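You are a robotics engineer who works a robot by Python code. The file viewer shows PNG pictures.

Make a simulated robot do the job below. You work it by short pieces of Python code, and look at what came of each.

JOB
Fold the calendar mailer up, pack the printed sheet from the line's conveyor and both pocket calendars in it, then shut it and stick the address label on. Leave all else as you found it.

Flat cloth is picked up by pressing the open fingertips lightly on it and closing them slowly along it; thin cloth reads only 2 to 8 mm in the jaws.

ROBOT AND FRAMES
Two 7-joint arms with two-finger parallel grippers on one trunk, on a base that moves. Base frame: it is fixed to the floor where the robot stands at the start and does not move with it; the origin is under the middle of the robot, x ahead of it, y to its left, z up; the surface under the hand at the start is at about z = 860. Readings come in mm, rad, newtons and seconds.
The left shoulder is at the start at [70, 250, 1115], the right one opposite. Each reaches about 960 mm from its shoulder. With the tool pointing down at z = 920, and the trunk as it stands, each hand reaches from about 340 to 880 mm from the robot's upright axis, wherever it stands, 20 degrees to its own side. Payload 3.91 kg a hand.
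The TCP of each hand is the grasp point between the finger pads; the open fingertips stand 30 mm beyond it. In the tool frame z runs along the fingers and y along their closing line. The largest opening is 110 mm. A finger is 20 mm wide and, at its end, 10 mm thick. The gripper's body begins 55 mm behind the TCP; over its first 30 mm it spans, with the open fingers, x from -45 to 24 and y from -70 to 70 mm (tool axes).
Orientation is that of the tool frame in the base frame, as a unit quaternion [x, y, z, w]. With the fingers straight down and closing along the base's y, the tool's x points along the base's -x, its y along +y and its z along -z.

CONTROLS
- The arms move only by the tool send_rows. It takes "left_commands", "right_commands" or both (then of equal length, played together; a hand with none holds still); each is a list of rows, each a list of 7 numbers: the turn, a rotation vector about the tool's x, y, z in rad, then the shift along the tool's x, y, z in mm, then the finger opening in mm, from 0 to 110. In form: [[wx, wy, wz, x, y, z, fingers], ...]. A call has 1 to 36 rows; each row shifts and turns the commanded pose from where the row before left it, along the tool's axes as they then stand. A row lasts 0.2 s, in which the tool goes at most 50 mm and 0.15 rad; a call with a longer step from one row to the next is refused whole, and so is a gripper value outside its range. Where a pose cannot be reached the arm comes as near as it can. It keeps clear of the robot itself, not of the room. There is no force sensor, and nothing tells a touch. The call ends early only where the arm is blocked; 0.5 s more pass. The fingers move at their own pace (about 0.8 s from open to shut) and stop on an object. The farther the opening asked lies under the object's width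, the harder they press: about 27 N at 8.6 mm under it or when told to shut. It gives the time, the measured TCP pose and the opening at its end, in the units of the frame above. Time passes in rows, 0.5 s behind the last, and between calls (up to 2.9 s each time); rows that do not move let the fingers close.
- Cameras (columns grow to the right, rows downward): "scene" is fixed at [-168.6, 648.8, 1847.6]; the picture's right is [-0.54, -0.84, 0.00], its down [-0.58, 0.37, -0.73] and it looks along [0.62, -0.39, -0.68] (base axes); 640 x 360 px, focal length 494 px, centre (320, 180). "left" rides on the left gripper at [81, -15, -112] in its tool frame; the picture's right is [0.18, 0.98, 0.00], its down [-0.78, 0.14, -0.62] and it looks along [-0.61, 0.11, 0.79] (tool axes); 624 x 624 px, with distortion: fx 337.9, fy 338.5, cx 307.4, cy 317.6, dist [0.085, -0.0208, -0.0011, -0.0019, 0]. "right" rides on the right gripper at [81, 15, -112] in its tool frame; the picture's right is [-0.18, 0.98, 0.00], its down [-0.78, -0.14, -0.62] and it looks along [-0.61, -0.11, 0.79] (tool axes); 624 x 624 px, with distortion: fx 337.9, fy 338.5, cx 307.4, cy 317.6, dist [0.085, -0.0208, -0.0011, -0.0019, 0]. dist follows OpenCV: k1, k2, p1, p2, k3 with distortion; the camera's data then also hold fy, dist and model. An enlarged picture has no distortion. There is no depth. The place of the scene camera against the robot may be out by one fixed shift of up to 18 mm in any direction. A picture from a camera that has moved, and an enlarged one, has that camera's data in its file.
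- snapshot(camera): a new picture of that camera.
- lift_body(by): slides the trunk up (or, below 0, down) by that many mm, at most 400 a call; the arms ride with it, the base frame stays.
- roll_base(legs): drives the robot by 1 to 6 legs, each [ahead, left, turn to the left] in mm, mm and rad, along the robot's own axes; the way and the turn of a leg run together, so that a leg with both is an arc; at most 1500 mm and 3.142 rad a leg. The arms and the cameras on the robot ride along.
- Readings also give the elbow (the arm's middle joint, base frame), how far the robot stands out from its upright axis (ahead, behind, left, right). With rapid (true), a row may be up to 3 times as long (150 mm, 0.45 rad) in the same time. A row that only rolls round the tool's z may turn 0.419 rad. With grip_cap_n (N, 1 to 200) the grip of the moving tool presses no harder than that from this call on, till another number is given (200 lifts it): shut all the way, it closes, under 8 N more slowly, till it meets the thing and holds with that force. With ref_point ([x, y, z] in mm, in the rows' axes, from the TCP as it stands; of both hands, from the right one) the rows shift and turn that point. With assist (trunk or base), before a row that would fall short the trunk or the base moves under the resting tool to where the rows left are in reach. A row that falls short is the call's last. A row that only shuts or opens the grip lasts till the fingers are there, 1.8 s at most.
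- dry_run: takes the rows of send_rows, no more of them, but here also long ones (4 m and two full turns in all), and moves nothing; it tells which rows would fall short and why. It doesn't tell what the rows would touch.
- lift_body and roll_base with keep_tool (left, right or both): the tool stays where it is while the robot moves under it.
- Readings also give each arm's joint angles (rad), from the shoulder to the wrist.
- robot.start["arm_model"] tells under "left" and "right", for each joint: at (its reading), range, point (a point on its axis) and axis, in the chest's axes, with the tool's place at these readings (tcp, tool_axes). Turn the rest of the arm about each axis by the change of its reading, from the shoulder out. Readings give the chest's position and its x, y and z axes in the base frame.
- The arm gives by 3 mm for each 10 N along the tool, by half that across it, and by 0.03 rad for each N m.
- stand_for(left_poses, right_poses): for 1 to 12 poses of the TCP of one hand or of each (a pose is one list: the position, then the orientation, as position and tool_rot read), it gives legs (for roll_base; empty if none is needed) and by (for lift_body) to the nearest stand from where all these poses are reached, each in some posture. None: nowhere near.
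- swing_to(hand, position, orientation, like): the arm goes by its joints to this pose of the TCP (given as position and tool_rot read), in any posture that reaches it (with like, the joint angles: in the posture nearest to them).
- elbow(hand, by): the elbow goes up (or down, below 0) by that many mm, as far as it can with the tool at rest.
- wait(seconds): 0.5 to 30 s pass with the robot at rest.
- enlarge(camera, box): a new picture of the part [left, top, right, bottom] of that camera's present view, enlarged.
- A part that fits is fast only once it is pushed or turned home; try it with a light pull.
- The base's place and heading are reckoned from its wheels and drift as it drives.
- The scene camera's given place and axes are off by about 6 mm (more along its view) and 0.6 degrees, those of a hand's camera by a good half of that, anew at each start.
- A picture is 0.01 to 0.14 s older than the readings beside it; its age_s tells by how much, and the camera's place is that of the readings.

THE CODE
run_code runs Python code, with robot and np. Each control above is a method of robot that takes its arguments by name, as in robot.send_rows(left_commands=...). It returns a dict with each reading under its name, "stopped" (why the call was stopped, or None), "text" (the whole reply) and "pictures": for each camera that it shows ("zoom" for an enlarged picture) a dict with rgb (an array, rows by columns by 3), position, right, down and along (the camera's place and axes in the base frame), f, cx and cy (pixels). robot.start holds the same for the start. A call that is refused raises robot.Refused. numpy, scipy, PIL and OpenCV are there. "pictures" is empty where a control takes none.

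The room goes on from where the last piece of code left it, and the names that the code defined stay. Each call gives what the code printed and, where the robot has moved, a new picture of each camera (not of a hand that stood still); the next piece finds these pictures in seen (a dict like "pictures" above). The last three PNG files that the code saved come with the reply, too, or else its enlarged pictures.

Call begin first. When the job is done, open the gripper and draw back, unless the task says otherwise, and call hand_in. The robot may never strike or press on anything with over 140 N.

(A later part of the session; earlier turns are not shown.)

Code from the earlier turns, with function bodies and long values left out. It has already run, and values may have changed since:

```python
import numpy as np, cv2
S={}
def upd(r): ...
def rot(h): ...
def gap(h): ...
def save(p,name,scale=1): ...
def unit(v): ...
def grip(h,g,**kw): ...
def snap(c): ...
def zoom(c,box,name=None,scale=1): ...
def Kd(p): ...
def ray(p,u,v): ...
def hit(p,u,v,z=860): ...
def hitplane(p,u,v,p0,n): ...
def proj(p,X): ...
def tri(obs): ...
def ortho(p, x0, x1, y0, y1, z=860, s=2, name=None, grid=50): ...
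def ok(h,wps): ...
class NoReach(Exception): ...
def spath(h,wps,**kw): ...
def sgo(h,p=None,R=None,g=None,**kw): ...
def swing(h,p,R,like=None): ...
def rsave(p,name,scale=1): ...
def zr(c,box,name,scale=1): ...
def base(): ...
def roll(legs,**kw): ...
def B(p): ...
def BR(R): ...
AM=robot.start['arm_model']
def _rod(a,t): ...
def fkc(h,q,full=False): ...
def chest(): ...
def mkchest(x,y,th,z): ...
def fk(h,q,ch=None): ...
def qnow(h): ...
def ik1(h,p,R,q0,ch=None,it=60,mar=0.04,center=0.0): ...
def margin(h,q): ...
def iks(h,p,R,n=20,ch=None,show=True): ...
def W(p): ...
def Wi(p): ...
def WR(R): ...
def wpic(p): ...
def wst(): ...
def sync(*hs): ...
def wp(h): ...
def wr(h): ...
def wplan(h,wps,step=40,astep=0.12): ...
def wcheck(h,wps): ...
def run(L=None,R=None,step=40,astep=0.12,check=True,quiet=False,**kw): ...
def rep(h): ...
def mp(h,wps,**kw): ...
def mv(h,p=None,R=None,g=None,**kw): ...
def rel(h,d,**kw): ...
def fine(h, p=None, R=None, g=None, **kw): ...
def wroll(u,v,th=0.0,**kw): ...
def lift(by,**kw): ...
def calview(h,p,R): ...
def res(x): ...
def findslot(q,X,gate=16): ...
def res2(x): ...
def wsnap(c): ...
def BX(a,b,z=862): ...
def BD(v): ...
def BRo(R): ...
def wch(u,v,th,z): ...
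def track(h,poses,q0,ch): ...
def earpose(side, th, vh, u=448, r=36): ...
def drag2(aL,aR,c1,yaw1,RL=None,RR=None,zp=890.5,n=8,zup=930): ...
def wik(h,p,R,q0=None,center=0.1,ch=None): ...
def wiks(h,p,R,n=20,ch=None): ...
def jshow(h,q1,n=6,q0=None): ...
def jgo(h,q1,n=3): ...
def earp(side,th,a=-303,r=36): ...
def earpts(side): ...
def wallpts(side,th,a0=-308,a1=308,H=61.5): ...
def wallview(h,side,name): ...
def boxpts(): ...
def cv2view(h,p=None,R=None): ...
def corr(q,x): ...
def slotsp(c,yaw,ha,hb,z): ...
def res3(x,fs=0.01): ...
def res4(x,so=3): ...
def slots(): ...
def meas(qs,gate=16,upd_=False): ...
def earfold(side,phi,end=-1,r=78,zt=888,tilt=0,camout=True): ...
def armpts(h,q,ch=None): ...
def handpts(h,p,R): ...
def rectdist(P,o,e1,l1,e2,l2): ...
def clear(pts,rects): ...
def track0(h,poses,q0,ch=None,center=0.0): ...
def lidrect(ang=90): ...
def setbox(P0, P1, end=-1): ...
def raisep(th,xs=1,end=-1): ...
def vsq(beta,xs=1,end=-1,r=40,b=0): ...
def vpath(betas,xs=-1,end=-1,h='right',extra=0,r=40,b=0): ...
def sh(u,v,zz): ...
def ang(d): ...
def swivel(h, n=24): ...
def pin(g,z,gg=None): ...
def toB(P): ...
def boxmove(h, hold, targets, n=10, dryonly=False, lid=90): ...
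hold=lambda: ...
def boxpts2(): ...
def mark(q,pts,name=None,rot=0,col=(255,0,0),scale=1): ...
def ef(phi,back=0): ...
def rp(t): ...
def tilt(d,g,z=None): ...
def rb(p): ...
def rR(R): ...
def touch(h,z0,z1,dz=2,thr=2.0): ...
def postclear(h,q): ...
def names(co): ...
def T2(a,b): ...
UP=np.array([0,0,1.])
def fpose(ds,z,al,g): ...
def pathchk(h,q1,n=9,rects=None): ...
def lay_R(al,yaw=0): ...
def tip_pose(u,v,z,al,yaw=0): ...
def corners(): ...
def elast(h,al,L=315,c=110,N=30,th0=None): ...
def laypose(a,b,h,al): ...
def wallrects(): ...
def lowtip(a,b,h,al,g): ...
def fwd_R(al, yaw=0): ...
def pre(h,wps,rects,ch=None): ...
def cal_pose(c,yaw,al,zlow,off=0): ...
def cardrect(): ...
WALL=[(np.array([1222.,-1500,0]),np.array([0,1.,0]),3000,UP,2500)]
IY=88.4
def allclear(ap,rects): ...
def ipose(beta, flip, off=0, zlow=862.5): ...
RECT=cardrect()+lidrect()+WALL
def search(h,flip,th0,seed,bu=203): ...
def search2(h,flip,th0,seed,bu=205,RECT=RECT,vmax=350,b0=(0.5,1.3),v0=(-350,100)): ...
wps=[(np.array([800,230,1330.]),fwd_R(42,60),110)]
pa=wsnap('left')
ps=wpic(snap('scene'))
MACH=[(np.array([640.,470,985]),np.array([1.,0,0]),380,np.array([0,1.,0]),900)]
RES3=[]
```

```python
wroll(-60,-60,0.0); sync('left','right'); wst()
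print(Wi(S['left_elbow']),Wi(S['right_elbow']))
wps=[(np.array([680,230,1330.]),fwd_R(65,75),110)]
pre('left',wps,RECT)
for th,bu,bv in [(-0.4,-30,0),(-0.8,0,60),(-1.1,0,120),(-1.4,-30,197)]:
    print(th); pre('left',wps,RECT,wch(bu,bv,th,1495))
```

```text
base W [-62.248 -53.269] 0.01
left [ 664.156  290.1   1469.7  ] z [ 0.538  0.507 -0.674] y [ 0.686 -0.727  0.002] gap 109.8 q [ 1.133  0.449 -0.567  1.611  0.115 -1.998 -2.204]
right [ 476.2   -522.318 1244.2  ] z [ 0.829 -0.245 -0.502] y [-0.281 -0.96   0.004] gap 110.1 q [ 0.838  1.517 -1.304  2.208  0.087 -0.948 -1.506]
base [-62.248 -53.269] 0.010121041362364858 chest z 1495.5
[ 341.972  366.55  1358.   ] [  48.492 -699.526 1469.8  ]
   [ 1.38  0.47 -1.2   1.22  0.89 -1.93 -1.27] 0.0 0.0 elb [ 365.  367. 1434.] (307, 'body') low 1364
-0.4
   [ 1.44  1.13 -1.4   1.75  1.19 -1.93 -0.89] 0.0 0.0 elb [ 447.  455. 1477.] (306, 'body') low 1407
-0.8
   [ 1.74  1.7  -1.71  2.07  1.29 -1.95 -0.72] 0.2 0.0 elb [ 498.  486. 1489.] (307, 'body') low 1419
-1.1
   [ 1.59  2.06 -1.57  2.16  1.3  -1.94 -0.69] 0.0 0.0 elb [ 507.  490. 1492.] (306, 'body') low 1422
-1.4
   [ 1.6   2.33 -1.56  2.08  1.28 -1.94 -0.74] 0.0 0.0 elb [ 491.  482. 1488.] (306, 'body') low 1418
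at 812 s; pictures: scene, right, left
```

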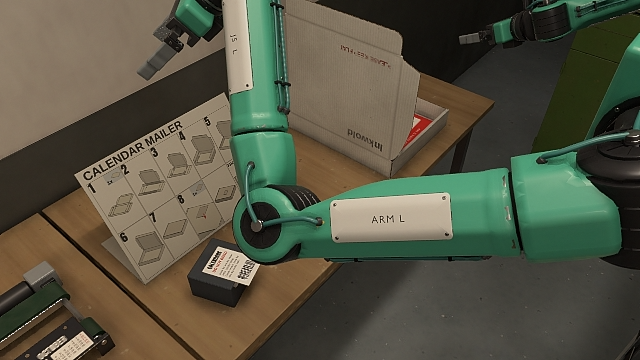

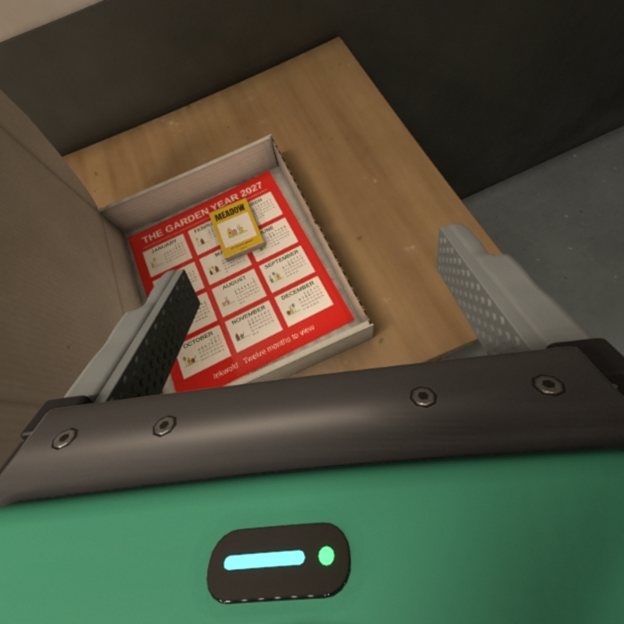

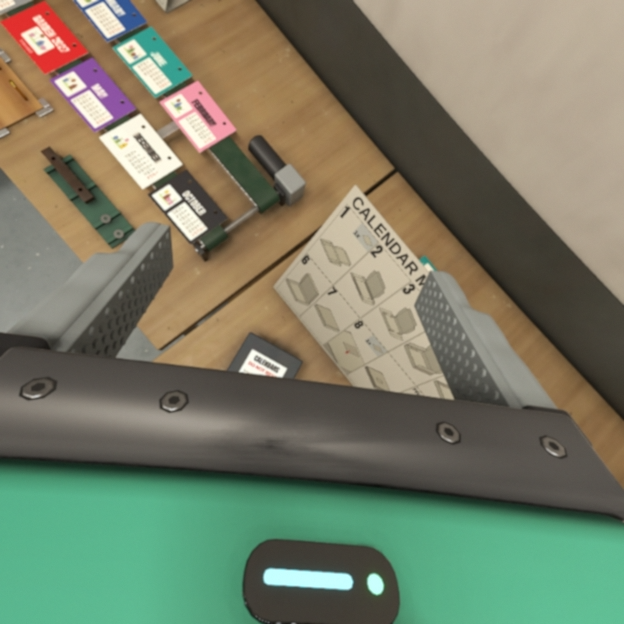

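```python
mv('left',np.array([700,220,1320.]),fwd_R(65,75),105)
wroll(-20,40,-0.7,keep_tool='left'); sync('left','right'); wst()
wps=[(np.array([880,200,1310.]),fwd_R(72,IY),105)]
pre('left',wps,RECT); mp('left',wps)
wroll(20,197,-1.38,keep_tool='left'); sync('left','right'); wst()
print(Wi(S['left_elbow']),Wi(S['right_elbow']))
```

```text
left [ 704.7  218.7 1321.1] err [ 4.7 -1.3  1.1] aerr [0.003 0.001 0.005] gap 104.7 t 814.3
base W [-18.765  42.824] -0.682
left [ 700.042  229.989 1320.8  ] z [ 0.105  0.411 -0.906] y [ 0.969 -0.246  0.001] gap 104.7 q [ 1.166  1.492 -1.154  1.878  1.229 -1.902 -0.812]
right [  92.427 -665.254 1244.1  ] z [ 0.481 -0.719 -0.502] y [-0.83  -0.558  0.004] gap 110.1 q [ 0.834  1.51  -1.306  2.199  0.082 -0.946 -1.503]
base [-18.765  42.824] -0.6818789586376351 chest z 1497.8
   [ 1.3   1.08 -1.13  1.03  1.08 -1.85 -1.06] 0.1 0.0 elb [ 563.  332. 1454.] (216, 'body') low 1384
left [ 881.3  200.8 1311.1] err [1.3 0.8 1.1] aerr [ 0.003  0.002 -0.001] gap 104.7 t 824.4
base W [ 20.473 197.443] -1.371
left [ 879.913  208.457 1310.5  ] z [ 0.006  0.308 -0.952] y [ 1.   -0.02 -0.  ] gap 104.7 q [ 1.044  2.046 -1.395  1.463  1.614 -1.522 -0.784]
right [-340.493 -420.296 1244.1  ] z [-0.09  -0.859 -0.503] y [-0.995  0.101  0.005] gap 110.1 q [ 0.836  1.506 -1.306  2.196  0.084 -0.946 -1.506]
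base [ 20.473 197.443] -1.370878958637635 chest z 1498.4
[ 605.782  388.982 1582.7  ] [-595.469  -33.708 1475.2  ]
at 834 s; pictures: scene, right, left
```

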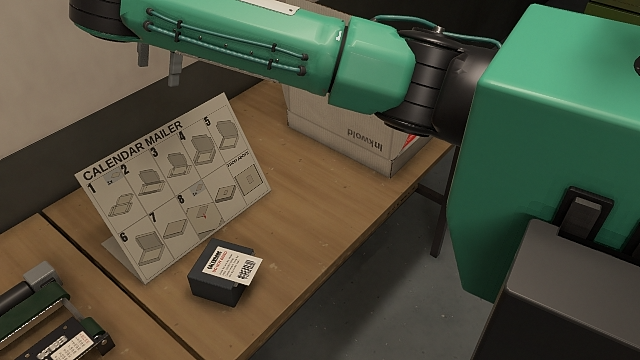

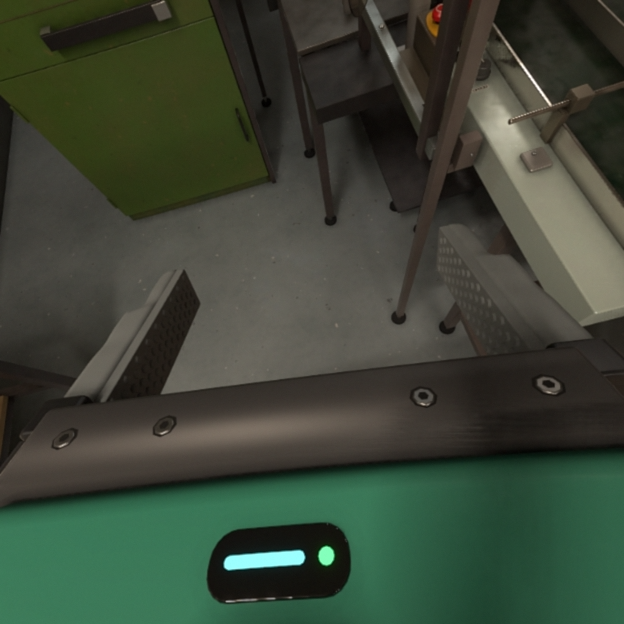

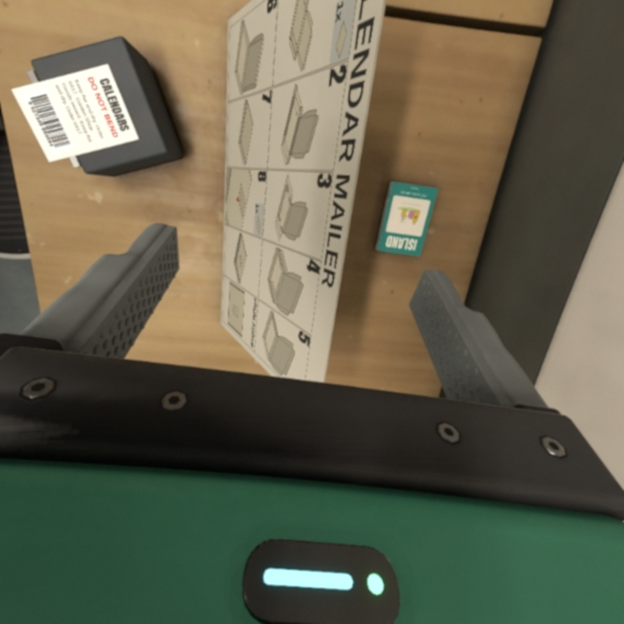

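```python
pa=wsnap('left')
print('front edge',[hit(pa,*px,z=860).round(0) for px in [(4,125),(28,255),(38,310)]])
print('island',[hit(pa,*px,z=872).round(0) for px in [(391,181),(439,187),(422,257),(376,251)]])
print('card top',[hit(pa,*px,z=1135).round(0) for px in [(387,2),(357,190),(324,380)]])
print('card bottom',[hit(pa,*px,z=865).round(0) for px in [(229,20),(221,320)]])
print(S['stands out'])
pdisp1=pa
```

```text
front edge [array([484., 263., 860.]), array([491.,  88., 860.]), array([495.,  -2., 860.])]
island [array([1026.,  286.,  872.]), array([1103.,  288.,  872.]), array([1107.,  180.,  872.]), array([1028.,  179.,  872.])]
card top [array([ 922.,  374., 1135.]), array([ 927.,  258., 1135.]), array([ 930.,   78., 1135.])]
card bottom [array([772., 434., 865.]), array([784.,  21., 865.])]
[582.0, 290.0, 915.0, 721.0]
at 834 s; pictures: none, as the robot has not moved
```

```python
IC=np.array([1066,233.,0]); IY=91.6
def cardrect():
    return [(np.array([785.,20,860]),unit(np.array([-0.028,1.,0])),415,unit(np.array([147,4,275.])),314)]
RECT=cardrect()+WALL
wroll(189,222,-1.39); sync('left','right'); wst()
pa=wsnap('left')
print(Wi(S['left_elbow']))
zoom('scene',[300,120,560,360],'z.png')
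```

```text
base W [187.193 220.182] -1.395
left [1045.874  218.413 1312.1  ] z [ 0.014  0.311 -0.95 ] y [ 0.999 -0.04   0.002] gap 104.7 q [ 1.042  2.046 -1.395  1.463  1.614 -1.522 -0.784]
right [-188.915 -388.472 1243.3  ] z [-0.097 -0.858 -0.504] y [-0.994  0.111  0.003] gap 110.1 q [ 0.836  1.506 -1.306  2.196  0.084 -0.946 -1.506]
base [187.193 220.182] -1.3948789586376351 chest z 1499.0
[ 775.834  404.133 1582.7  ]
at 836 s; pictures: scene, right, left, z.png
```

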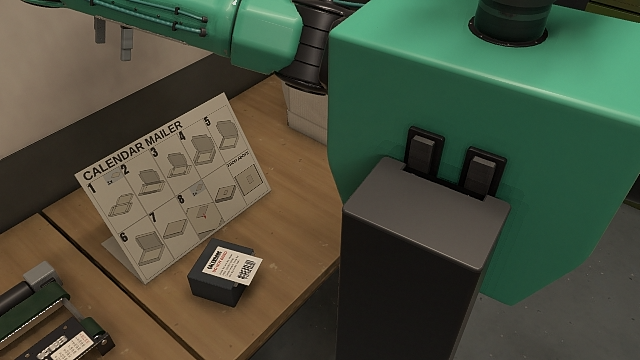

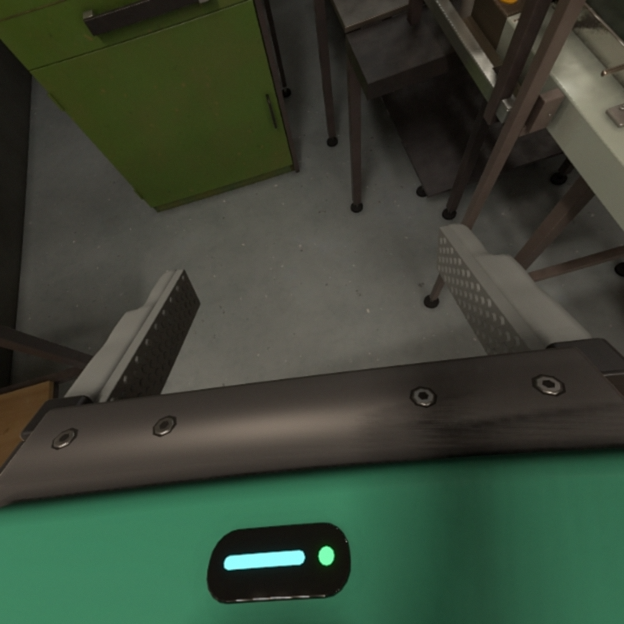

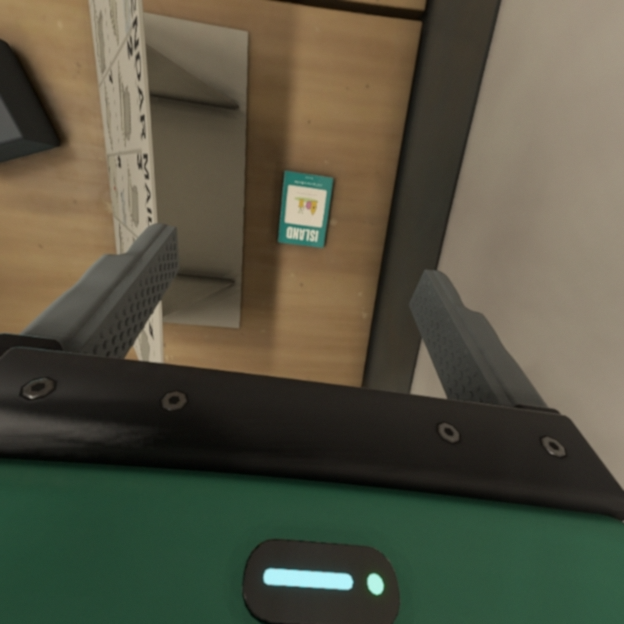

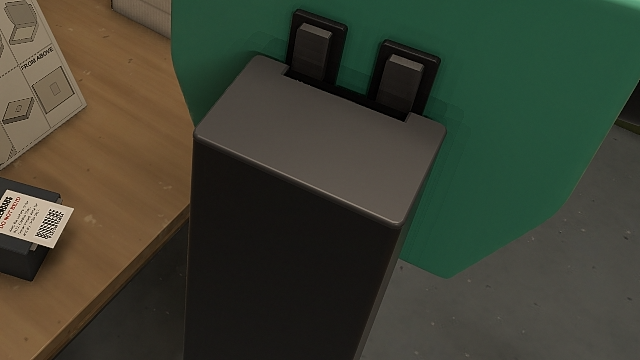

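```python
pb=wsnap('left')
print('island',[hit(pb,*px,z=872).round(0) for px in [(284,170),(335,177),(324,249),(278,244)]])
c=pb['position']; A=hit(pb,142,2,z=900); Bp=hit(pb,163,355,z=900); n=np.cross(A-c,Bp-c); n/=np.linalg.norm(n)
print('card top',[np.round(hitplane(pdisp1,*px,c,n),0) for px in [(387,2),(357,190),(324,380)]])
print('wall',[hitplane(pb,*px,np.array([1222,0,0.]),np.array([1.,0,0])).round(0) for px in [(500,2),(413,390)]])
import scipy.optimize as so
rng=np.array(AM['left']['range'])
def best(bu,bv,th,q3lim=-2.45):
    def f(x):
        q=x[:7]; ch=wch(bu,bv,th,x[7]*300); P,R=ipose(np.degrees(x[8]),0)
        p,Rq,_=fk('left',q,ch); c=allclear(armpts('left',q,ch),RECT)
        return np.r_[(Wi(p)-P)*6,(WR(R).inv()*Rq).as_rotvec()*2000,np.maximum(0,90-c)*0.3]
    lo=np.r_[rng[:,0]+0.12,1100/300,0.9]; hi=np.r_[rng[:,1]-0.12,1500/300,2.0]; lo[2]=q3lim
    r=so.least_squares(f,np.r_[0.99,1.48,-2.3,1.02,2.6,-0.55,-1.32,1431/300,1.45],bounds=(lo,hi))
    x=r.x; ap=armpts('left',x[:7],wch(bu,bv,th,x[7]*300))
    print(bu,th,q3lim,x[:7].round(2),round(x[7]*300),round(np.degrees(x[8])),clear(ap,RECT),ap[6][0].round(0),np.abs(r.fun[:6]).max().round(1))
    return x
for bu in (187,197,215):
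    for l in (-2.45,-2.2): best(bu,220,-1.395,l)
print(chest()[0],wch(187,220,-1.395,1499)[0])
```

```text
island [array([1026.,  288.,  872.]), array([1104.,  290.,  872.]), array([1104.,  182.,  872.]), array([1028.,  180.,  872.])]
card top [array([ 924.,  378., 1126.]), array([ 928.,  258., 1128.]), array([ 933.,   72., 1124.])]
wall [array([1222.,  455., 1007.]), array([1222.,   45., 1061.])]
187 -1.395 -2.45 [ 1.03  1.49 -2.45  0.97  2.74 -0.59 -1.32] 1416 86 (28, 'fore') [ 848.  239. 1382.] 1.8
Traceback (most recent call last):
  File "code167", line 19, in <module>
    for l in (-2.45,-2.2): best(bu,220,-1.395,l)
                           ~~~~^^^^^^^^^^^^^^^^^
  File "code167", line 14, in best
    r=so.least_squares(f,np.r_[0.99,1.48,-2.3,1.02,2.6,-0.55,-1.32,1431/300,1.45],bounds=(lo,hi))
ValueError: Initial guess is outside of provided bounds
at 836 s; pictures: none, as the robot has not moved
```

```python
IC=np.array([1065.5,235.,0]); IY=91.0
def cardrect():
    return [(np.array([785.,20,860]),unit(np.array([-0.028,1.,0])),415,unit(np.array([149,4,268.])),307)]
RECT=cardrect()+WALL
def show(h,rects=None):
    q=qnow(h); ap=armpts(h,q); print(h,q.round(2),'elb',Wi(S[h+'_elbow']).round(0),clear(ap,rects or RECT),'chest',round(S['chest position'][2]))
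P=ipose(82,0,0,1130); mv('left',P[0],P[1],105); show('left')
upd(robot.elbow(hand='left',by=120)); show('left')
P=ipose(82,0,0,1020); pre('left',[P],RECT); mv('left',P[0],P[1],105,step=25); show('left')
```

```text
left [1062.2  232.4 1161.3] err [-3.3  1.5  0.2] aerr [ 0.001 -0.001  0.003] gap 104.7 t 838.1
left [ 1.14  1.93 -1.82  1.31  1.81 -1.08 -0.85] elb [ 797.  380. 1545.] (91, 'body') chest 1498
left [-0.07  1.95 -1.26  1.31  2.59 -0.72 -1.19] elb [ 817.  249. 1627.] (90, 'body') chest 1499
   [-0.16  1.68 -1.12  1.11  2.44 -0.69 -1.11] 0.0 0.0 elb [ 837.  259. 1525.] (66, 'body') low 1191
left [1064.   229.2 1053.2] err [-1.6 -1.6  2.1] aerr [ 0.001 -0.001  0.003] gap 104.7 t 842.2
left [-0.1   1.7  -1.18  1.13  2.44 -0.68 -1.11] elb [ 838.  261. 1527.] (65, 'body') chest 1498
at 842 s; pictures: scene, left
```

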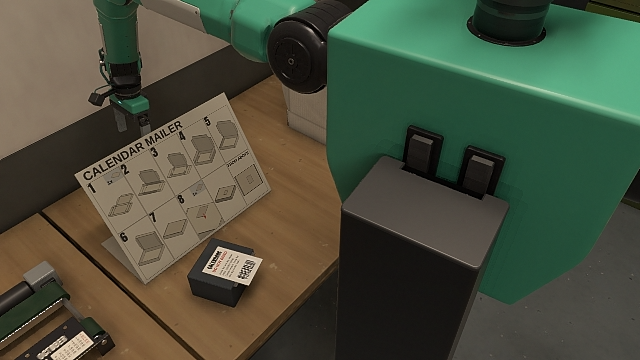

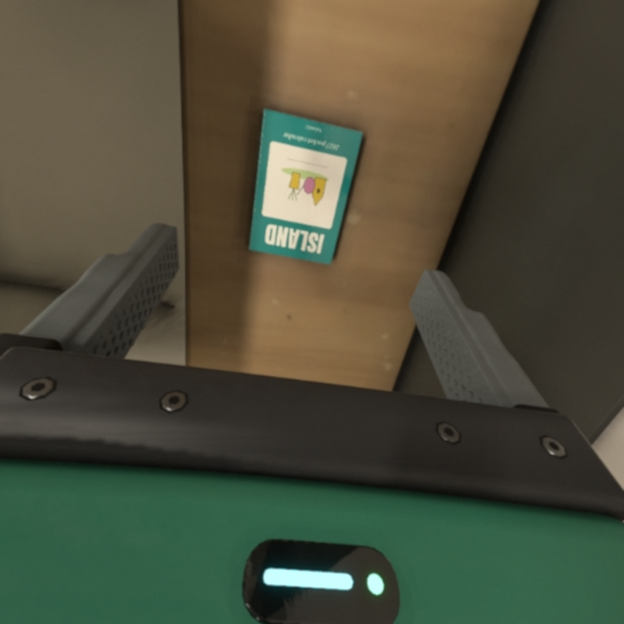

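```python
pb=wsnap('left')
cs=np.array([hit(pb,*px,z=872) for px in [(263,109),(365,132),(331,264),(249,250)]]); print(cs.round(1),cs.mean(0))
d=(cs[0]+cs[1]-cs[2]-cs[3]); IY=np.degrees(np.arctan2(d[1],d[0])); IC=cs.mean(0); print(IY)
P=ipose(82,0,0,945); mv('left',P[0],P[1],105,step=20); fine('left',P[0],P[1],105); show('left')
c0,A0=chest()
print('after lowering',clear(armpts('left',qnow('left'),(c0-UP*82,A0)),RECT))
print([ (round(x),n) for x,(p_,r_,n) in zip(allclear(armpts('left',qnow('left'),(c0-UP*82,A0)),cardrect()),armpts('left',qnow('left')))][5:17])
```

```text
[[1026.2  289.1  872. ]
 [1102.9  290.5  872. ]
 [1102.6  184.4  872. ]
 [1027.5  182.9  872. ]] [1064.814  236.733  872.   ]
90.27152092691564
left [1062.5  231.6  975. ] err [-2.3 -0.9 -1.1] aerr [-0.002  0.     0.006] gap 104.7 t 843.6
left [1065.7  234.   976. ] err [ 0.9  1.4 -0.1] aerr [ 0.001  0.001 -0.004] gap 104.7 t 844.3
left [-0.08  1.5  -1.13  0.94  2.32 -0.7  -1.11] elb [ 833.  264. 1451.] (80, 'fore') chest 1498
after lowering (25, 'fore')
[(189, 'upper'), (197, 'fore'), (160, 'fore'), (124, 'fore'), (90, 'fore'), (59, 'fore'), (35, 'fore'), (25, 'fore'), (35, 'fore'), (60, 'fore'), (93, 'fore'), (107, 'wrist')]
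at 844 s; pictures: scene, left
```

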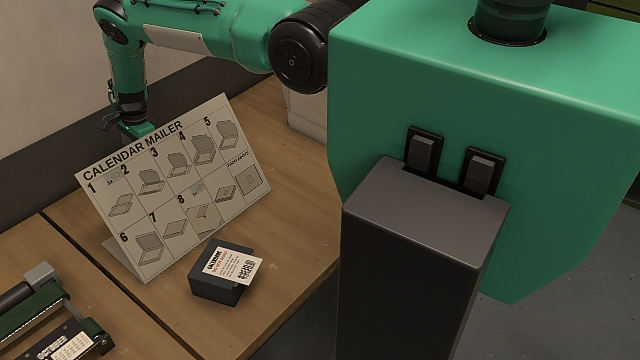

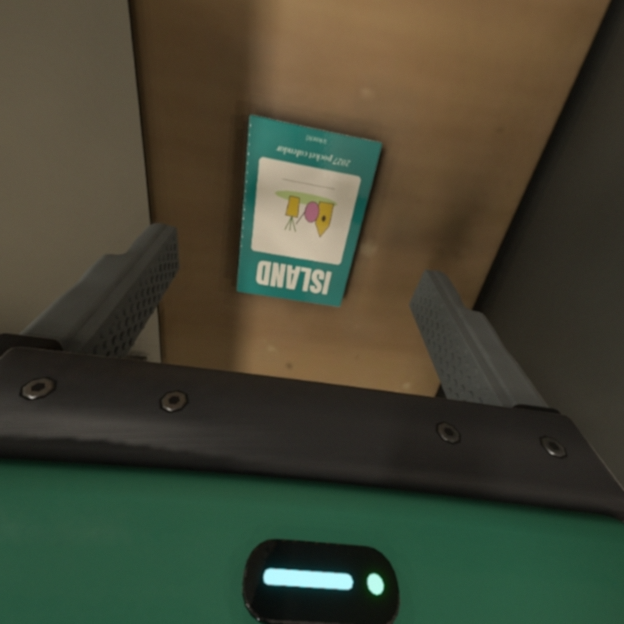

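```python
card0=zoom('scene',[40,20,300,170],'z0.png')
lift(-50); sync('left'); show('left'); print(wp('left'))
zoom('scene',[40,20,300,170],'z.png')
```

```text
chest z 1450.3
left [-0.07  1.49 -1.14  0.93  2.33 -0.7  -1.12] elb [ 838.  265. 1402.] (46, 'fore') chest 1450
[1066.336  234.3    926.6  ]
at 846 s; pictures: scene, right, left, z0.png, z.png
```

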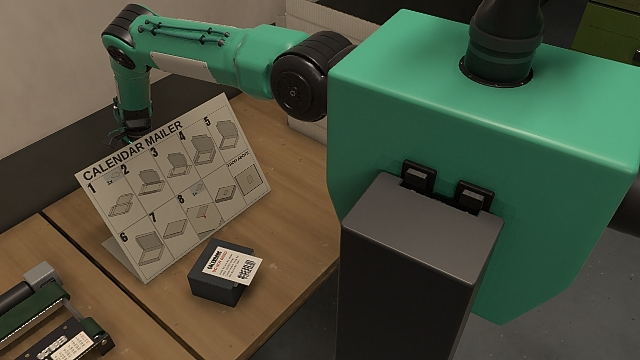

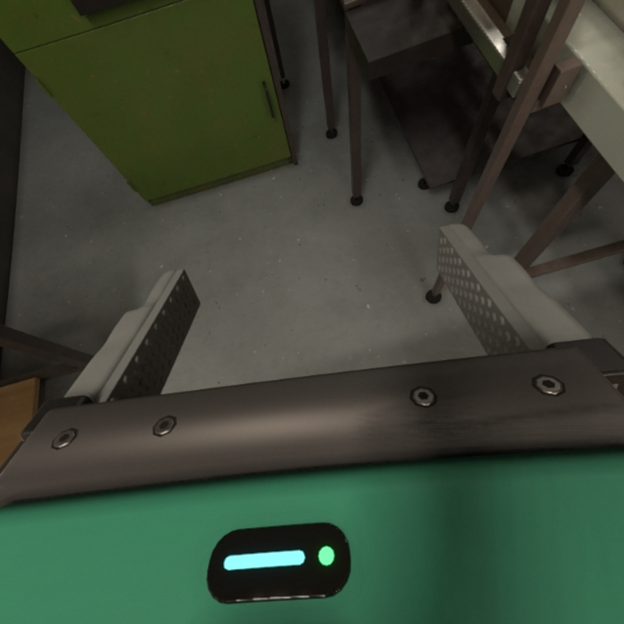

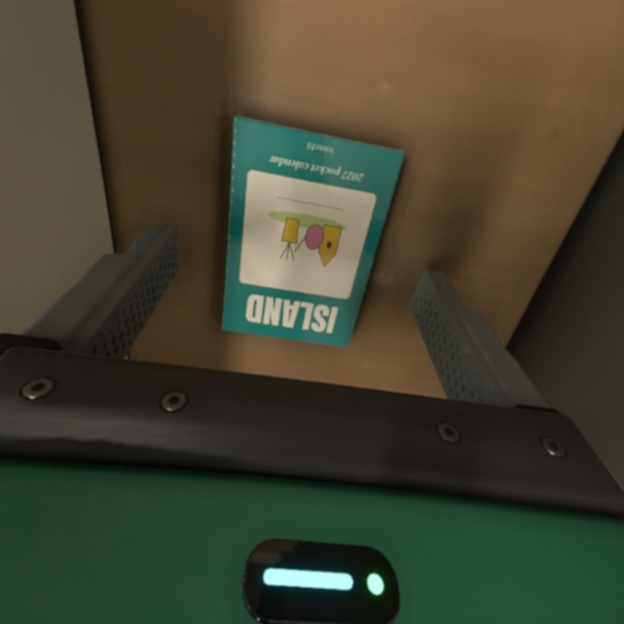

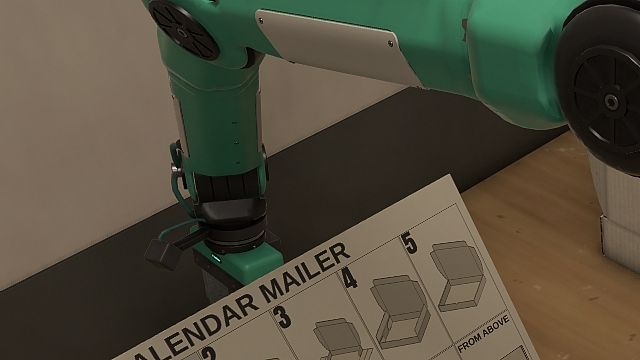

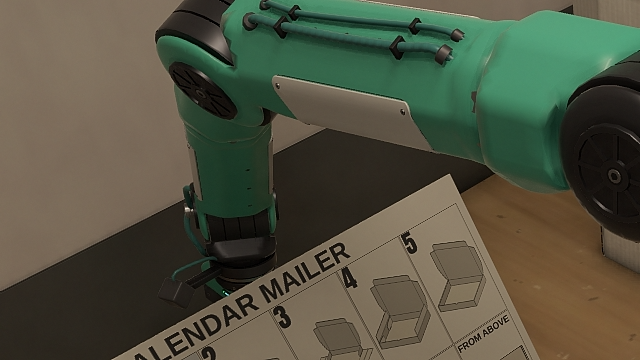

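```python
lift(-32); sync('left'); print(wp('left').round(1))
dz=893.6-wp('left')[2]
if abs(dz)>0.8: rel('left',np.array([0,0,dz]))
zoom('scene',[40,20,300,170],'z.png')
mv('left',g=84); mv('left',g=62); show('left')
pa=wsnap('left'); save(pa,'a.png')
lift(80); sync('left'); show('left'); print(gap('left'))
```

```text
chest z 1417.3
[1064.3  234.1  895.1]
left [1065.1  233.1  892.8] err [ 0.8 -1.  -0.8] aerr [0. 0. 0.] gap 104.7 t 847.1
left [1065.5  233.   892.8] err [ 1.2 -1.1 -0.8] aerr [0. 0. 0.] gap 83.6 t 847.7
left [1064.8  233.5  892.6] err [ 0.5 -0.6 -1. ] aerr [-0.003  0.     0.   ] gap 73.3 t 848.3
left [-0.08  1.49 -1.14  0.93  2.33 -0.7  -1.12] elb [ 836.  265. 1364.] (24, 'fore') chest 1417
chest z 1496.8
left [-0.07  1.49 -1.14  0.93  2.33 -0.7  -1.12] elb [ 835.  263. 1447.] (77, 'fore') chest 1497
73.3
at 850 s; pictures: scene, right, left, z.png, a.png
```

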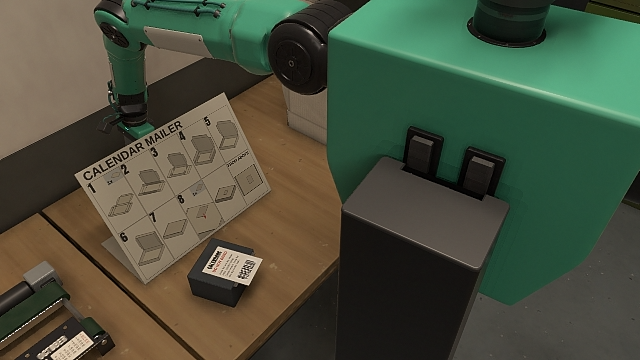

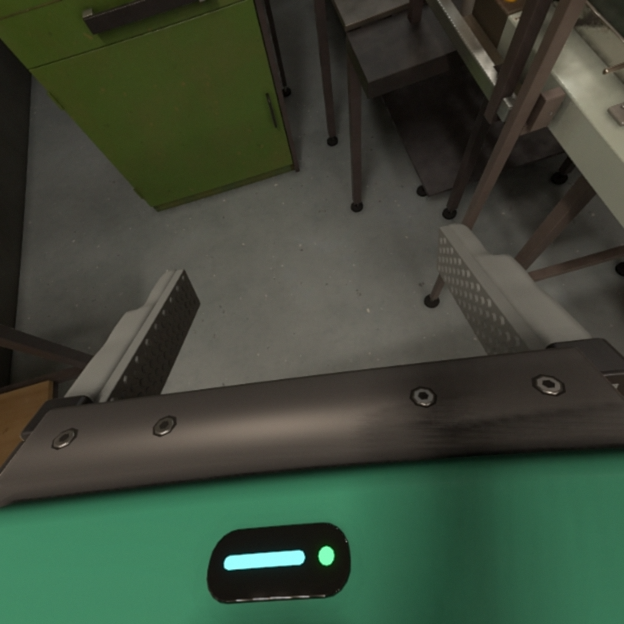

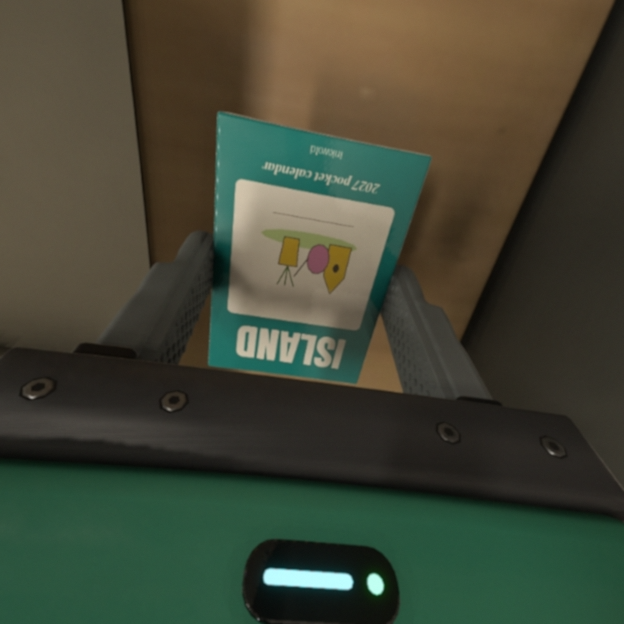

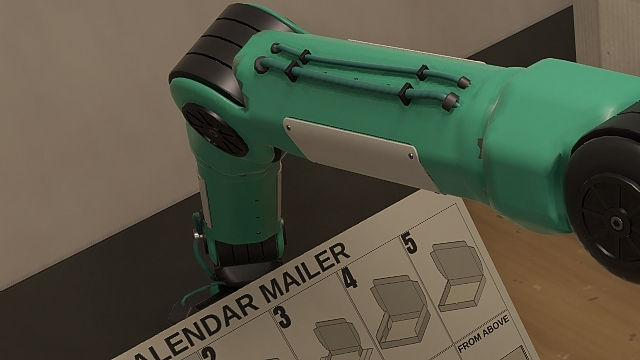

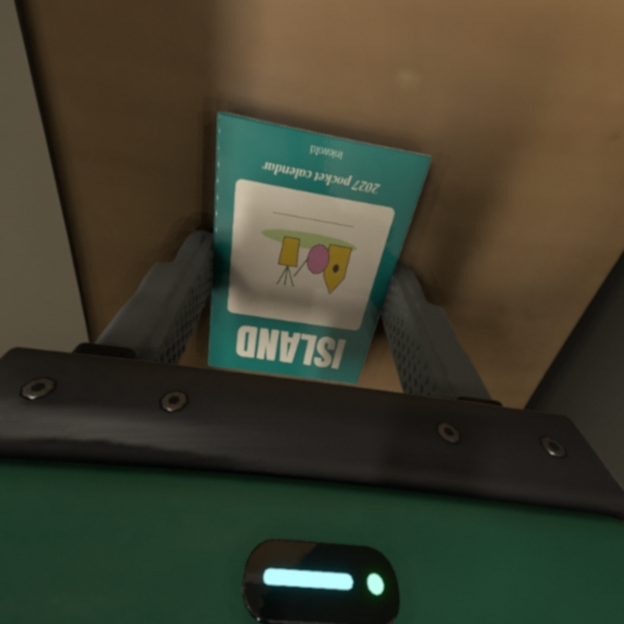

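```python
wps=[ipose(82,0,0,z)+(62,) for z in (1030,1150,1260)]
pre('left',wps,RECT)
mp('left',wps[:2],step=25); show('left')
mp('left',wps[2:],step=30); show('left')
wroll(20,210,-1.39); sync('left','right')
wroll(-20,40,-0.7,keep_tool='left'); sync('left','right'); wst(); show('left')
```

```text
[-0.12  1.71 -1.17  1.14  2.45 -0.69 -1.13] 0.3 0.0 elb [ 836.  260. 1536.] (64, 'body') low 1201
   [-0.1   1.98 -1.24  1.3   2.63 -0.74 -1.22] 0.0 0.0 elb [ 813.  248. 1638.] (86, 'body') low 1321
   [-0.03  2.18 -1.28  1.36  2.69 -0.88 -1.28] 0.0 0.0 elb [ 778.  249. 1709.] (86, 'body') low 1431
left [1066.4  230.3 1181. ] err [ 1.6 -2.3 -0.1] aerr [-0.002  0.001 -0.002] gap 73.3 t 852.2
left [ 0.06  1.97 -1.31  1.31  2.49 -0.78 -1.15] elb [ 815.  272. 1632.] (86, 'body') chest 1493
left [1064.7  231.7 1293.1] err [-0.1 -0.9  2. ] aerr [-0.002  0.001 -0.002] gap 73.3 t 853.6
left [ 0.17  2.16 -1.31  1.37  2.48 -0.94 -1.16] elb [ 775.  288. 1699.] (88, 'body') chest 1496
base W [ 12.467 207.484] -1.391
base W [-20.818  39.388] -0.704
left [ 894.567  220.018 1292.2  ] z [-0.005  0.135 -0.991] y [ 1.     0.001 -0.004] gap 73.3 q [-0.956  2.21   0.206  0.997  2.26  -1.201 -1.185]
right [  79.702 -667.245 1242.8  ] z [ 0.465 -0.728 -0.504] y [-0.841 -0.541  0.005] gap 110.1 q [ 0.815  1.513 -1.285  2.203  0.082 -0.946 -1.504]
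base [-20.818  39.388] -0.7038789586376352 chest z 1495.9
left [-0.96  2.21  0.21  1.    2.26 -1.2  -1.18] elb [ 559.  296. 1619.] (218, 'body') chest 1496
at 865 s; pictures: scene, right, left
```

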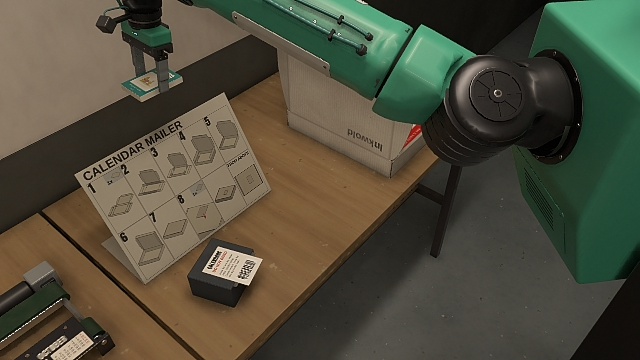

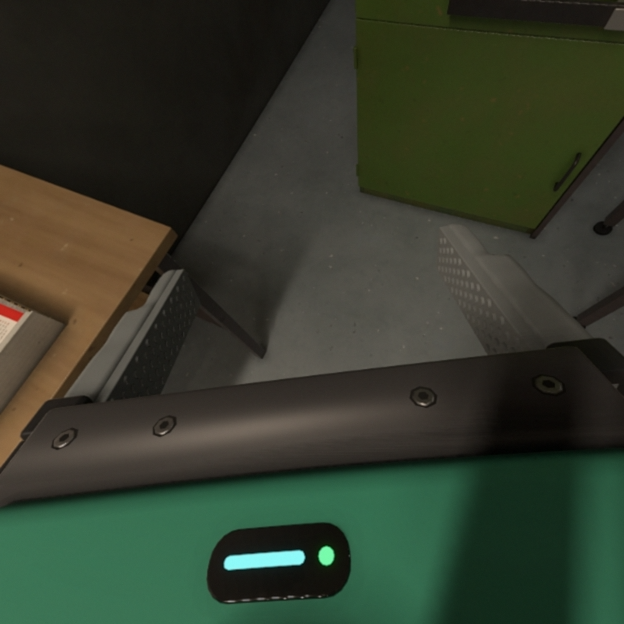

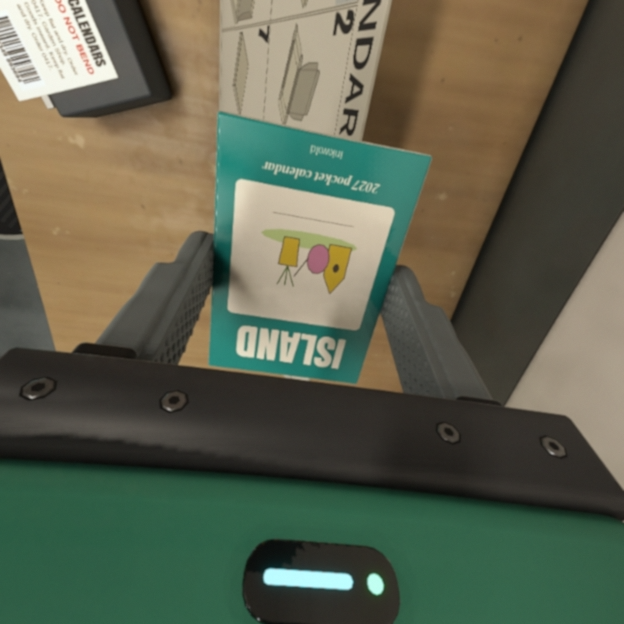

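```python
upd(robot.elbow(hand='left',by=-150)); sync('left'); show('left')
wps=[(np.array([680,200,1200.]),fwd_R(75,70),62)]
pre('left',wps,RECT); mp('left',wps); show('left')
wroll(-60,-60,0.0,keep_tool='left'); sync('left','right'); wst(); show('left')
```

```text
left [-1.15  2.02  0.78  1.    1.83 -1.4  -1.08] elb [ 558.  342. 1559.] (216, 'body') chest 1496
   [-0.94  1.68  0.58  1.9   1.32 -1.4  -0.76] 0.0 0.0 elb [ 492.  455. 1515.] (229, 'body') low 1336
left [ 681.3  197.6 1199.9] err [ 1.3 -2.4 -0.1] aerr [ 0.005 -0.002 -0.001] gap 73.3 t 868.9
left [-0.72  1.73  0.33  1.9   1.36 -1.34 -0.74] elb [ 497.  447. 1537.] (234, 'body') chest 1497
base W [-62.079 -54.374] -0.299
left [ 685.028  187.654 1200.4  ] z [ 0.094  0.241 -0.966] y [ 0.933 -0.359  0.001] gap 73.3 q [-1.15   2.375  0.572  1.504  1.716 -1.047 -1.038]
right [ 309.851 -672.31  1242.1  ] z [ 0.714 -0.487 -0.503] y [-0.562 -0.827  0.003] gap 110.1 q [ 0.819  1.517 -1.283  2.206  0.089 -0.948 -1.51 ]
base [-62.079 -54.374] -0.29887895863763514 chest z 1493.6
left [-1.15  2.38  0.57  1.5   1.72 -1.05 -1.04] elb [ 425.  333. 1599.] (232, 'body') chest 1494
at 875 s; pictures: scene, right, left
```

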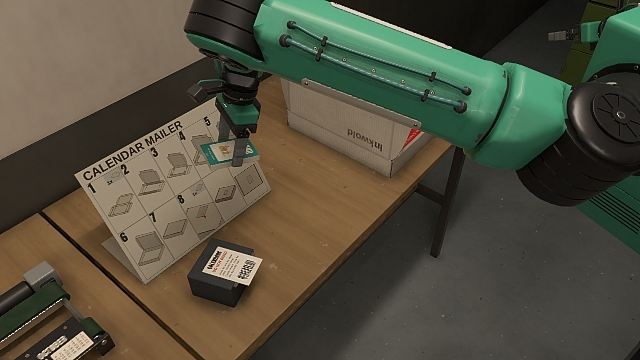

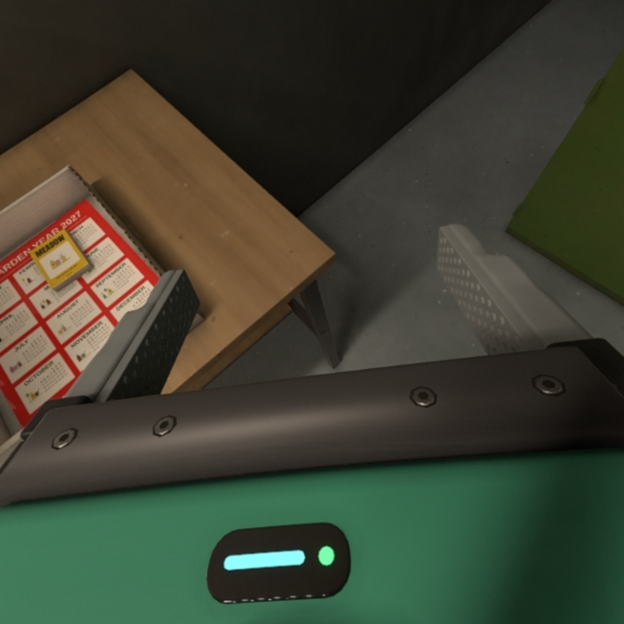

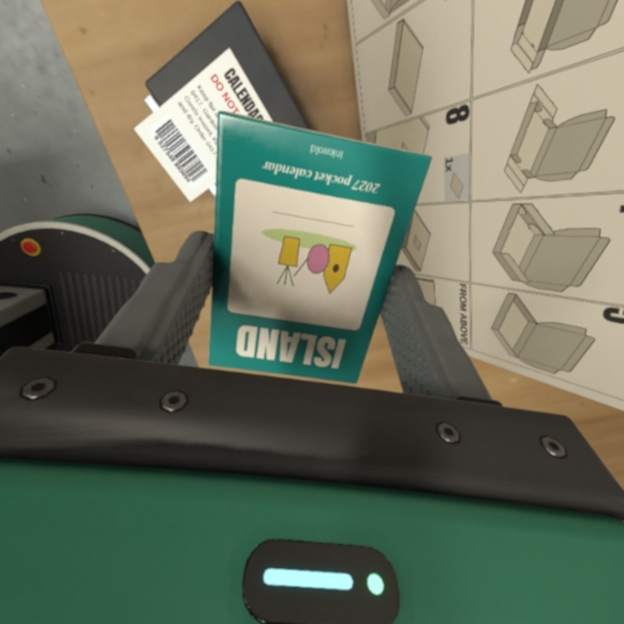

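```python
wroll(-150,-200,-0.3); sync('left','right'); wst(); show('left')
Pt=np.array([480,130,1230.]); Rt=fwd_R(70,45)
sol=wiks('left',Pt,Rt)
q1=wik('left',Pt,Rt,q0=np.array([1.2,1.1,-1.3,1.8,1.0,-1.6,-1.2]))
print(q1)
```

```text
base W [-148.688 -206.014] -0.3
left [ 595.797   38.961 1201.9  ] z [ 0.095  0.243 -0.965] y [ 0.933 -0.359  0.001] gap 73.3 q [-1.152  2.375  0.572  1.504  1.716 -1.047 -1.037]
right [ 219.273 -822.25  1241.2  ] z [ 0.715 -0.485 -0.503] y [-0.561 -0.828  0.002] gap 110.1 q [ 0.819  1.517 -1.283  2.204  0.089 -0.946 -1.51 ]
base [-148.688 -206.014] -0.29987895863763514 chest z 1492.8
left [-1.15  2.38  0.57  1.5   1.72 -1.05 -1.04] elb [ 337.  185. 1598.] (312, 'body') chest 1493
[ 1.15  1.39 -1.34  1.98 -2.06  1.48  1.72] m 0.53 elbow [ 188.  356. 1463.] wrist [ 434.   84. 1409.]
[-0.71  2.07  0.2   1.98  1.33 -0.99 -1.23] m 0.45 elbow [ 231.  299. 1631.] wrist [ 434.   84. 1409.]
[ 0.72  1.35 -0.84  1.98 -2.12  1.57  1.66] m 0.44 elbow [ 181.  355. 1425.] wrist [ 434.   84. 1409.]
[ 0.66  1.33 -0.77  1.98  1.01 -1.58 -1.49] m 0.42 elbow [ 180.  354. 1419.] wrist [ 434.   84. 1408.]
[ 1.95 -0.27  2.24  1.98  1.66  0.62 -0.62] m 0.13 elbow [ 314. -189. 1627.] wrist [ 434.   84. 1409.]
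[ 0.9  -0.36  1.05  1.98 -0.96 -1.66  2.91] m 0.04 elbow [ 245. -200. 1265.] wrist [ 434.   84. 1409.]
[ 0.9  -0.36  1.05  1.98  2.18  1.66 -0.23] m 0.04 elbow [ 245. -200. 1265.] wrist [ 434.   84. 1409.]
[ 1.05   1.386 -1.227  1.981  1.073 -1.494 -1.434]
at 877 s; pictures: scene, right, left
```

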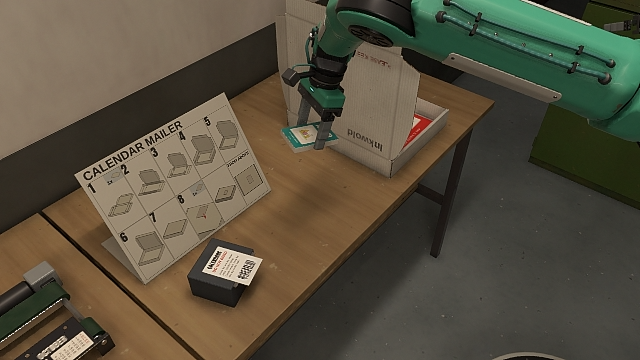

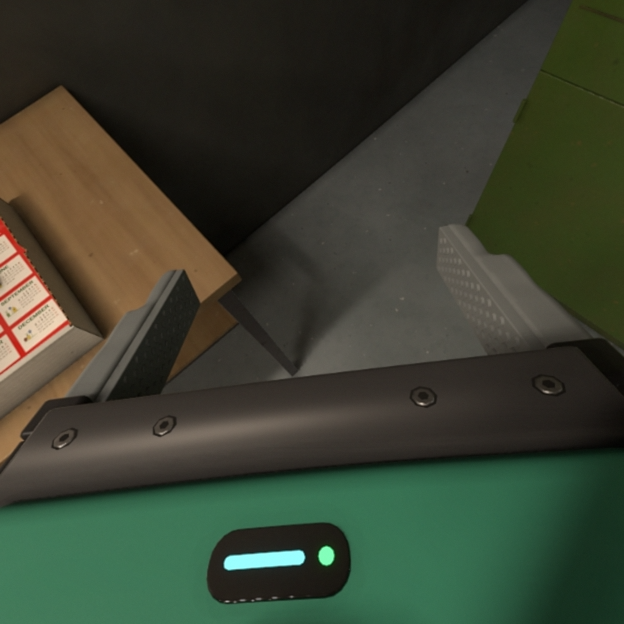

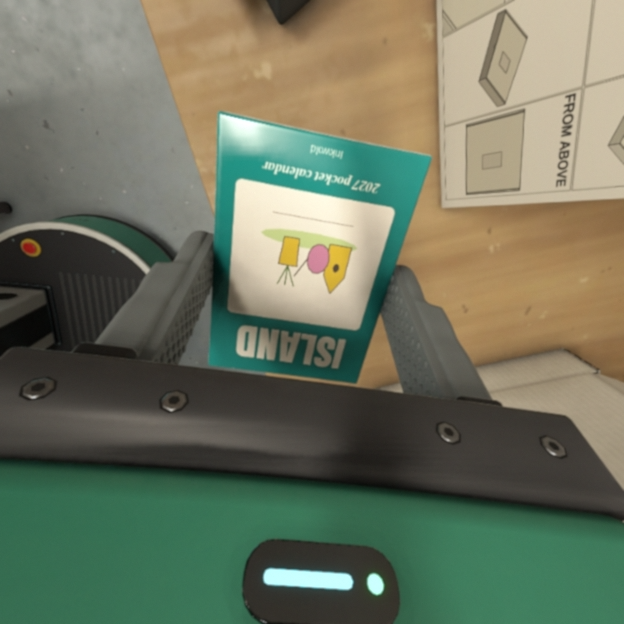

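```python
Pt=np.array([440,130,1230.])
mv('left',Pt,Rt,62); show('left')
q1=wik('left',Pt,Rt,q0=q1); print(q1)
pathchk('left',q1,n=9,rects=RECT+lidrect())
```

```text
left [ 441.1  131.3 1228.5] err [ 1.1  1.3 -1.5] aerr [0.001 0.005 0.003] gap 73.3 t 879.3
left [-0.63  1.93  0.2   2.11  1.22 -1.13 -1.19] elb [ 200.  340. 1597.] (473, 'body') chest 1492
[ 0.947  1.449 -1.15   2.104  1.064 -1.501 -1.369]
0.0 (1061, 'upper') low 1269 tcp [ 437.  131. 1231.] elbow [ 198.  338. 1599.] (316, 'body')
0.12 (1059, 'upper') low 1278 tcp [ 433.  166. 1241.] elbow [ 169.  356. 1593.] (349, 'body')
0.25 (1058, 'upper') low 1281 tcp [ 427.  189. 1244.] elbow [ 146.  371. 1578.] (373, 'body')
0.38 (1058, 'upper') low 1278 tcp [ 421.  201. 1241.] elbow [ 129.  382. 1558.] (385, 'body')
0.5 (1058, 'upper') low 1273 tcp [ 417.  202. 1235.] elbow [ 121.  388. 1534.] (387, 'body')
0.62 (1058, 'upper') low 1267 tcp [ 417.  193. 1229.] elbow [ 121.  390. 1510.] (379, 'body')
0.75 (1059, 'upper') low 1263 tcp [ 422.  176. 1224.] elbow [ 129.  387. 1488.] (362, 'body')
0.88 (1061, 'upper') low 1263 tcp [ 429.  154. 1224.] elbow [ 145.  381. 1471.] (339, 'body')
1.0 (1062, 'upper') low 1269 tcp [ 440.  130. 1230.] elbow [ 165.  371. 1461.] (314, 'body')
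at 879 s; pictures: scene, left
```

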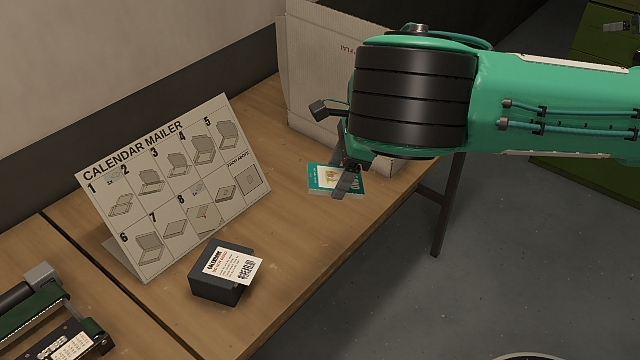

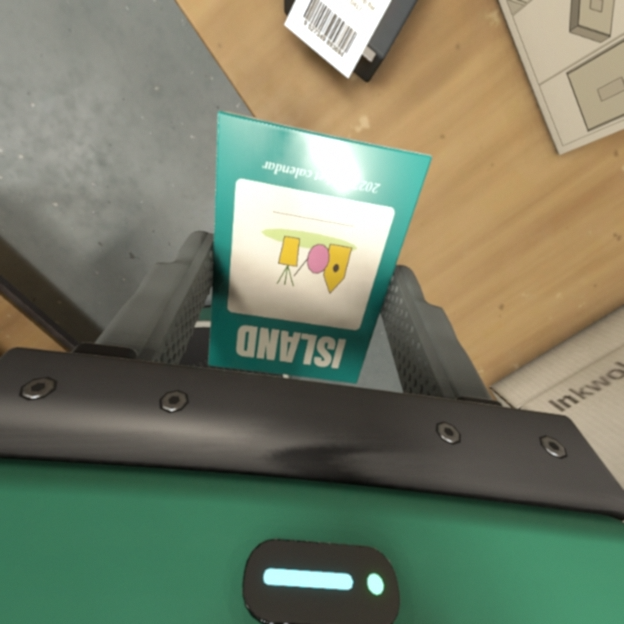

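```python
jgo('left',q1,n=1); show('left'); print(gap('left'))
DC2=BX(70,35)
def ipl(c,yaw,z): return cal_pose(c,yaw,82,z)
for bu,bv,th,cz in [(100,-720,0,1400),(100,-800,0,1400),(50,-720,-0.2,1400),(120,-850,0.2,1400)]:
    print(bu,bv,th,cz)
    ch=wch(bu,bv,th,cz)
    for q,e,a in track0('left',[ipl(DC2,45,1080),ipl(DC2,30,960),ipl(DC2,30,868)],qnow('left'),ch):
        ap=armpts('left',q,ch); print('  ',q.round(2),round(e,1),ap[6][0].round(0),clear(ap,lidrect()),clear(ap,wallrects()))
```

```text
left [ 439.8  129.9 1230.9] q [ 0.813  1.447 -1.014  2.114  1.051 -1.511 -1.367]
left [ 0.81  1.45 -1.01  2.11  1.05 -1.51 -1.37] elb [ 165.  373. 1459.] (475, 'body') chest 1497
73.3
100 -720 0 1400
   [ 0.97  0.76 -1.05  1.83  1.04 -1.77 -1.46] 0.0 [ 429. -207. 1241.] (-36, 'fore') (237, 'body')
   [ 0.84  0.75 -1.16  1.72  0.92 -1.5  -1.75] 0.0 [ 407. -210. 1206.] (-25, 'fore') (124, 'body')
   [ 0.75  0.69 -1.21  1.55  0.83 -1.34 -1.78] 0.1 [ 399. -231. 1173.] (-11, 'fore') (50, 'body')
100 -800 0 1400
   [ 0.95  0.92 -1.02  1.82  1.09 -1.69 -1.6 ] 0.2 [ 388. -242. 1262.] (3, 'fore') (237, 'body')
   [ 0.81  0.89 -1.11  1.7   0.97 -1.42 -1.88] 0.0 [ 373. -251. 1226.] (9, 'fore') (124, 'body')
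   [ 0.72  0.82 -1.16  1.53  0.89 -1.26 -1.91] 0.1 [ 371. -272. 1192.] (22, 'fore') (50, 'body')
50 -720 -0.2 1400
   [ 0.92  1.   -1.    1.83  1.11 -1.68 -1.46] 0.0 [ 424. -206. 1272.] (-24, 'fore') (237, 'body')
   [ 0.78  0.96 -1.09  1.71  0.99 -1.42 -1.73] 0.0 [ 410. -212. 1237.] (-25, 'fore') (124, 'body')
   [ 0.7   0.88 -1.14  1.55  0.91 -1.26 -1.75] 0.1 [ 407. -234. 1201.] (-14, 'fore') (50, 'body')
120 -850 0.2 1400
   [ 1.02  0.74 -1.06  1.69  1.05 -1.7  -1.76] 0.0 [ 355. -289. 1249.] (39, 'fore') (237, 'body')
   [ 0.89  0.72 -1.15  1.57  0.95 -1.45 -2.05] 0.3 [ 338. -299. 1211.] (49, 'fore') (124, 'body')
   [ 0.8   0.65 -1.19  1.4   0.88 -1.28 -2.09] 0.1 [ 337. -323. 1178.] (63, 'fore') (50, 'body')
at 884 s; pictures: scene
```

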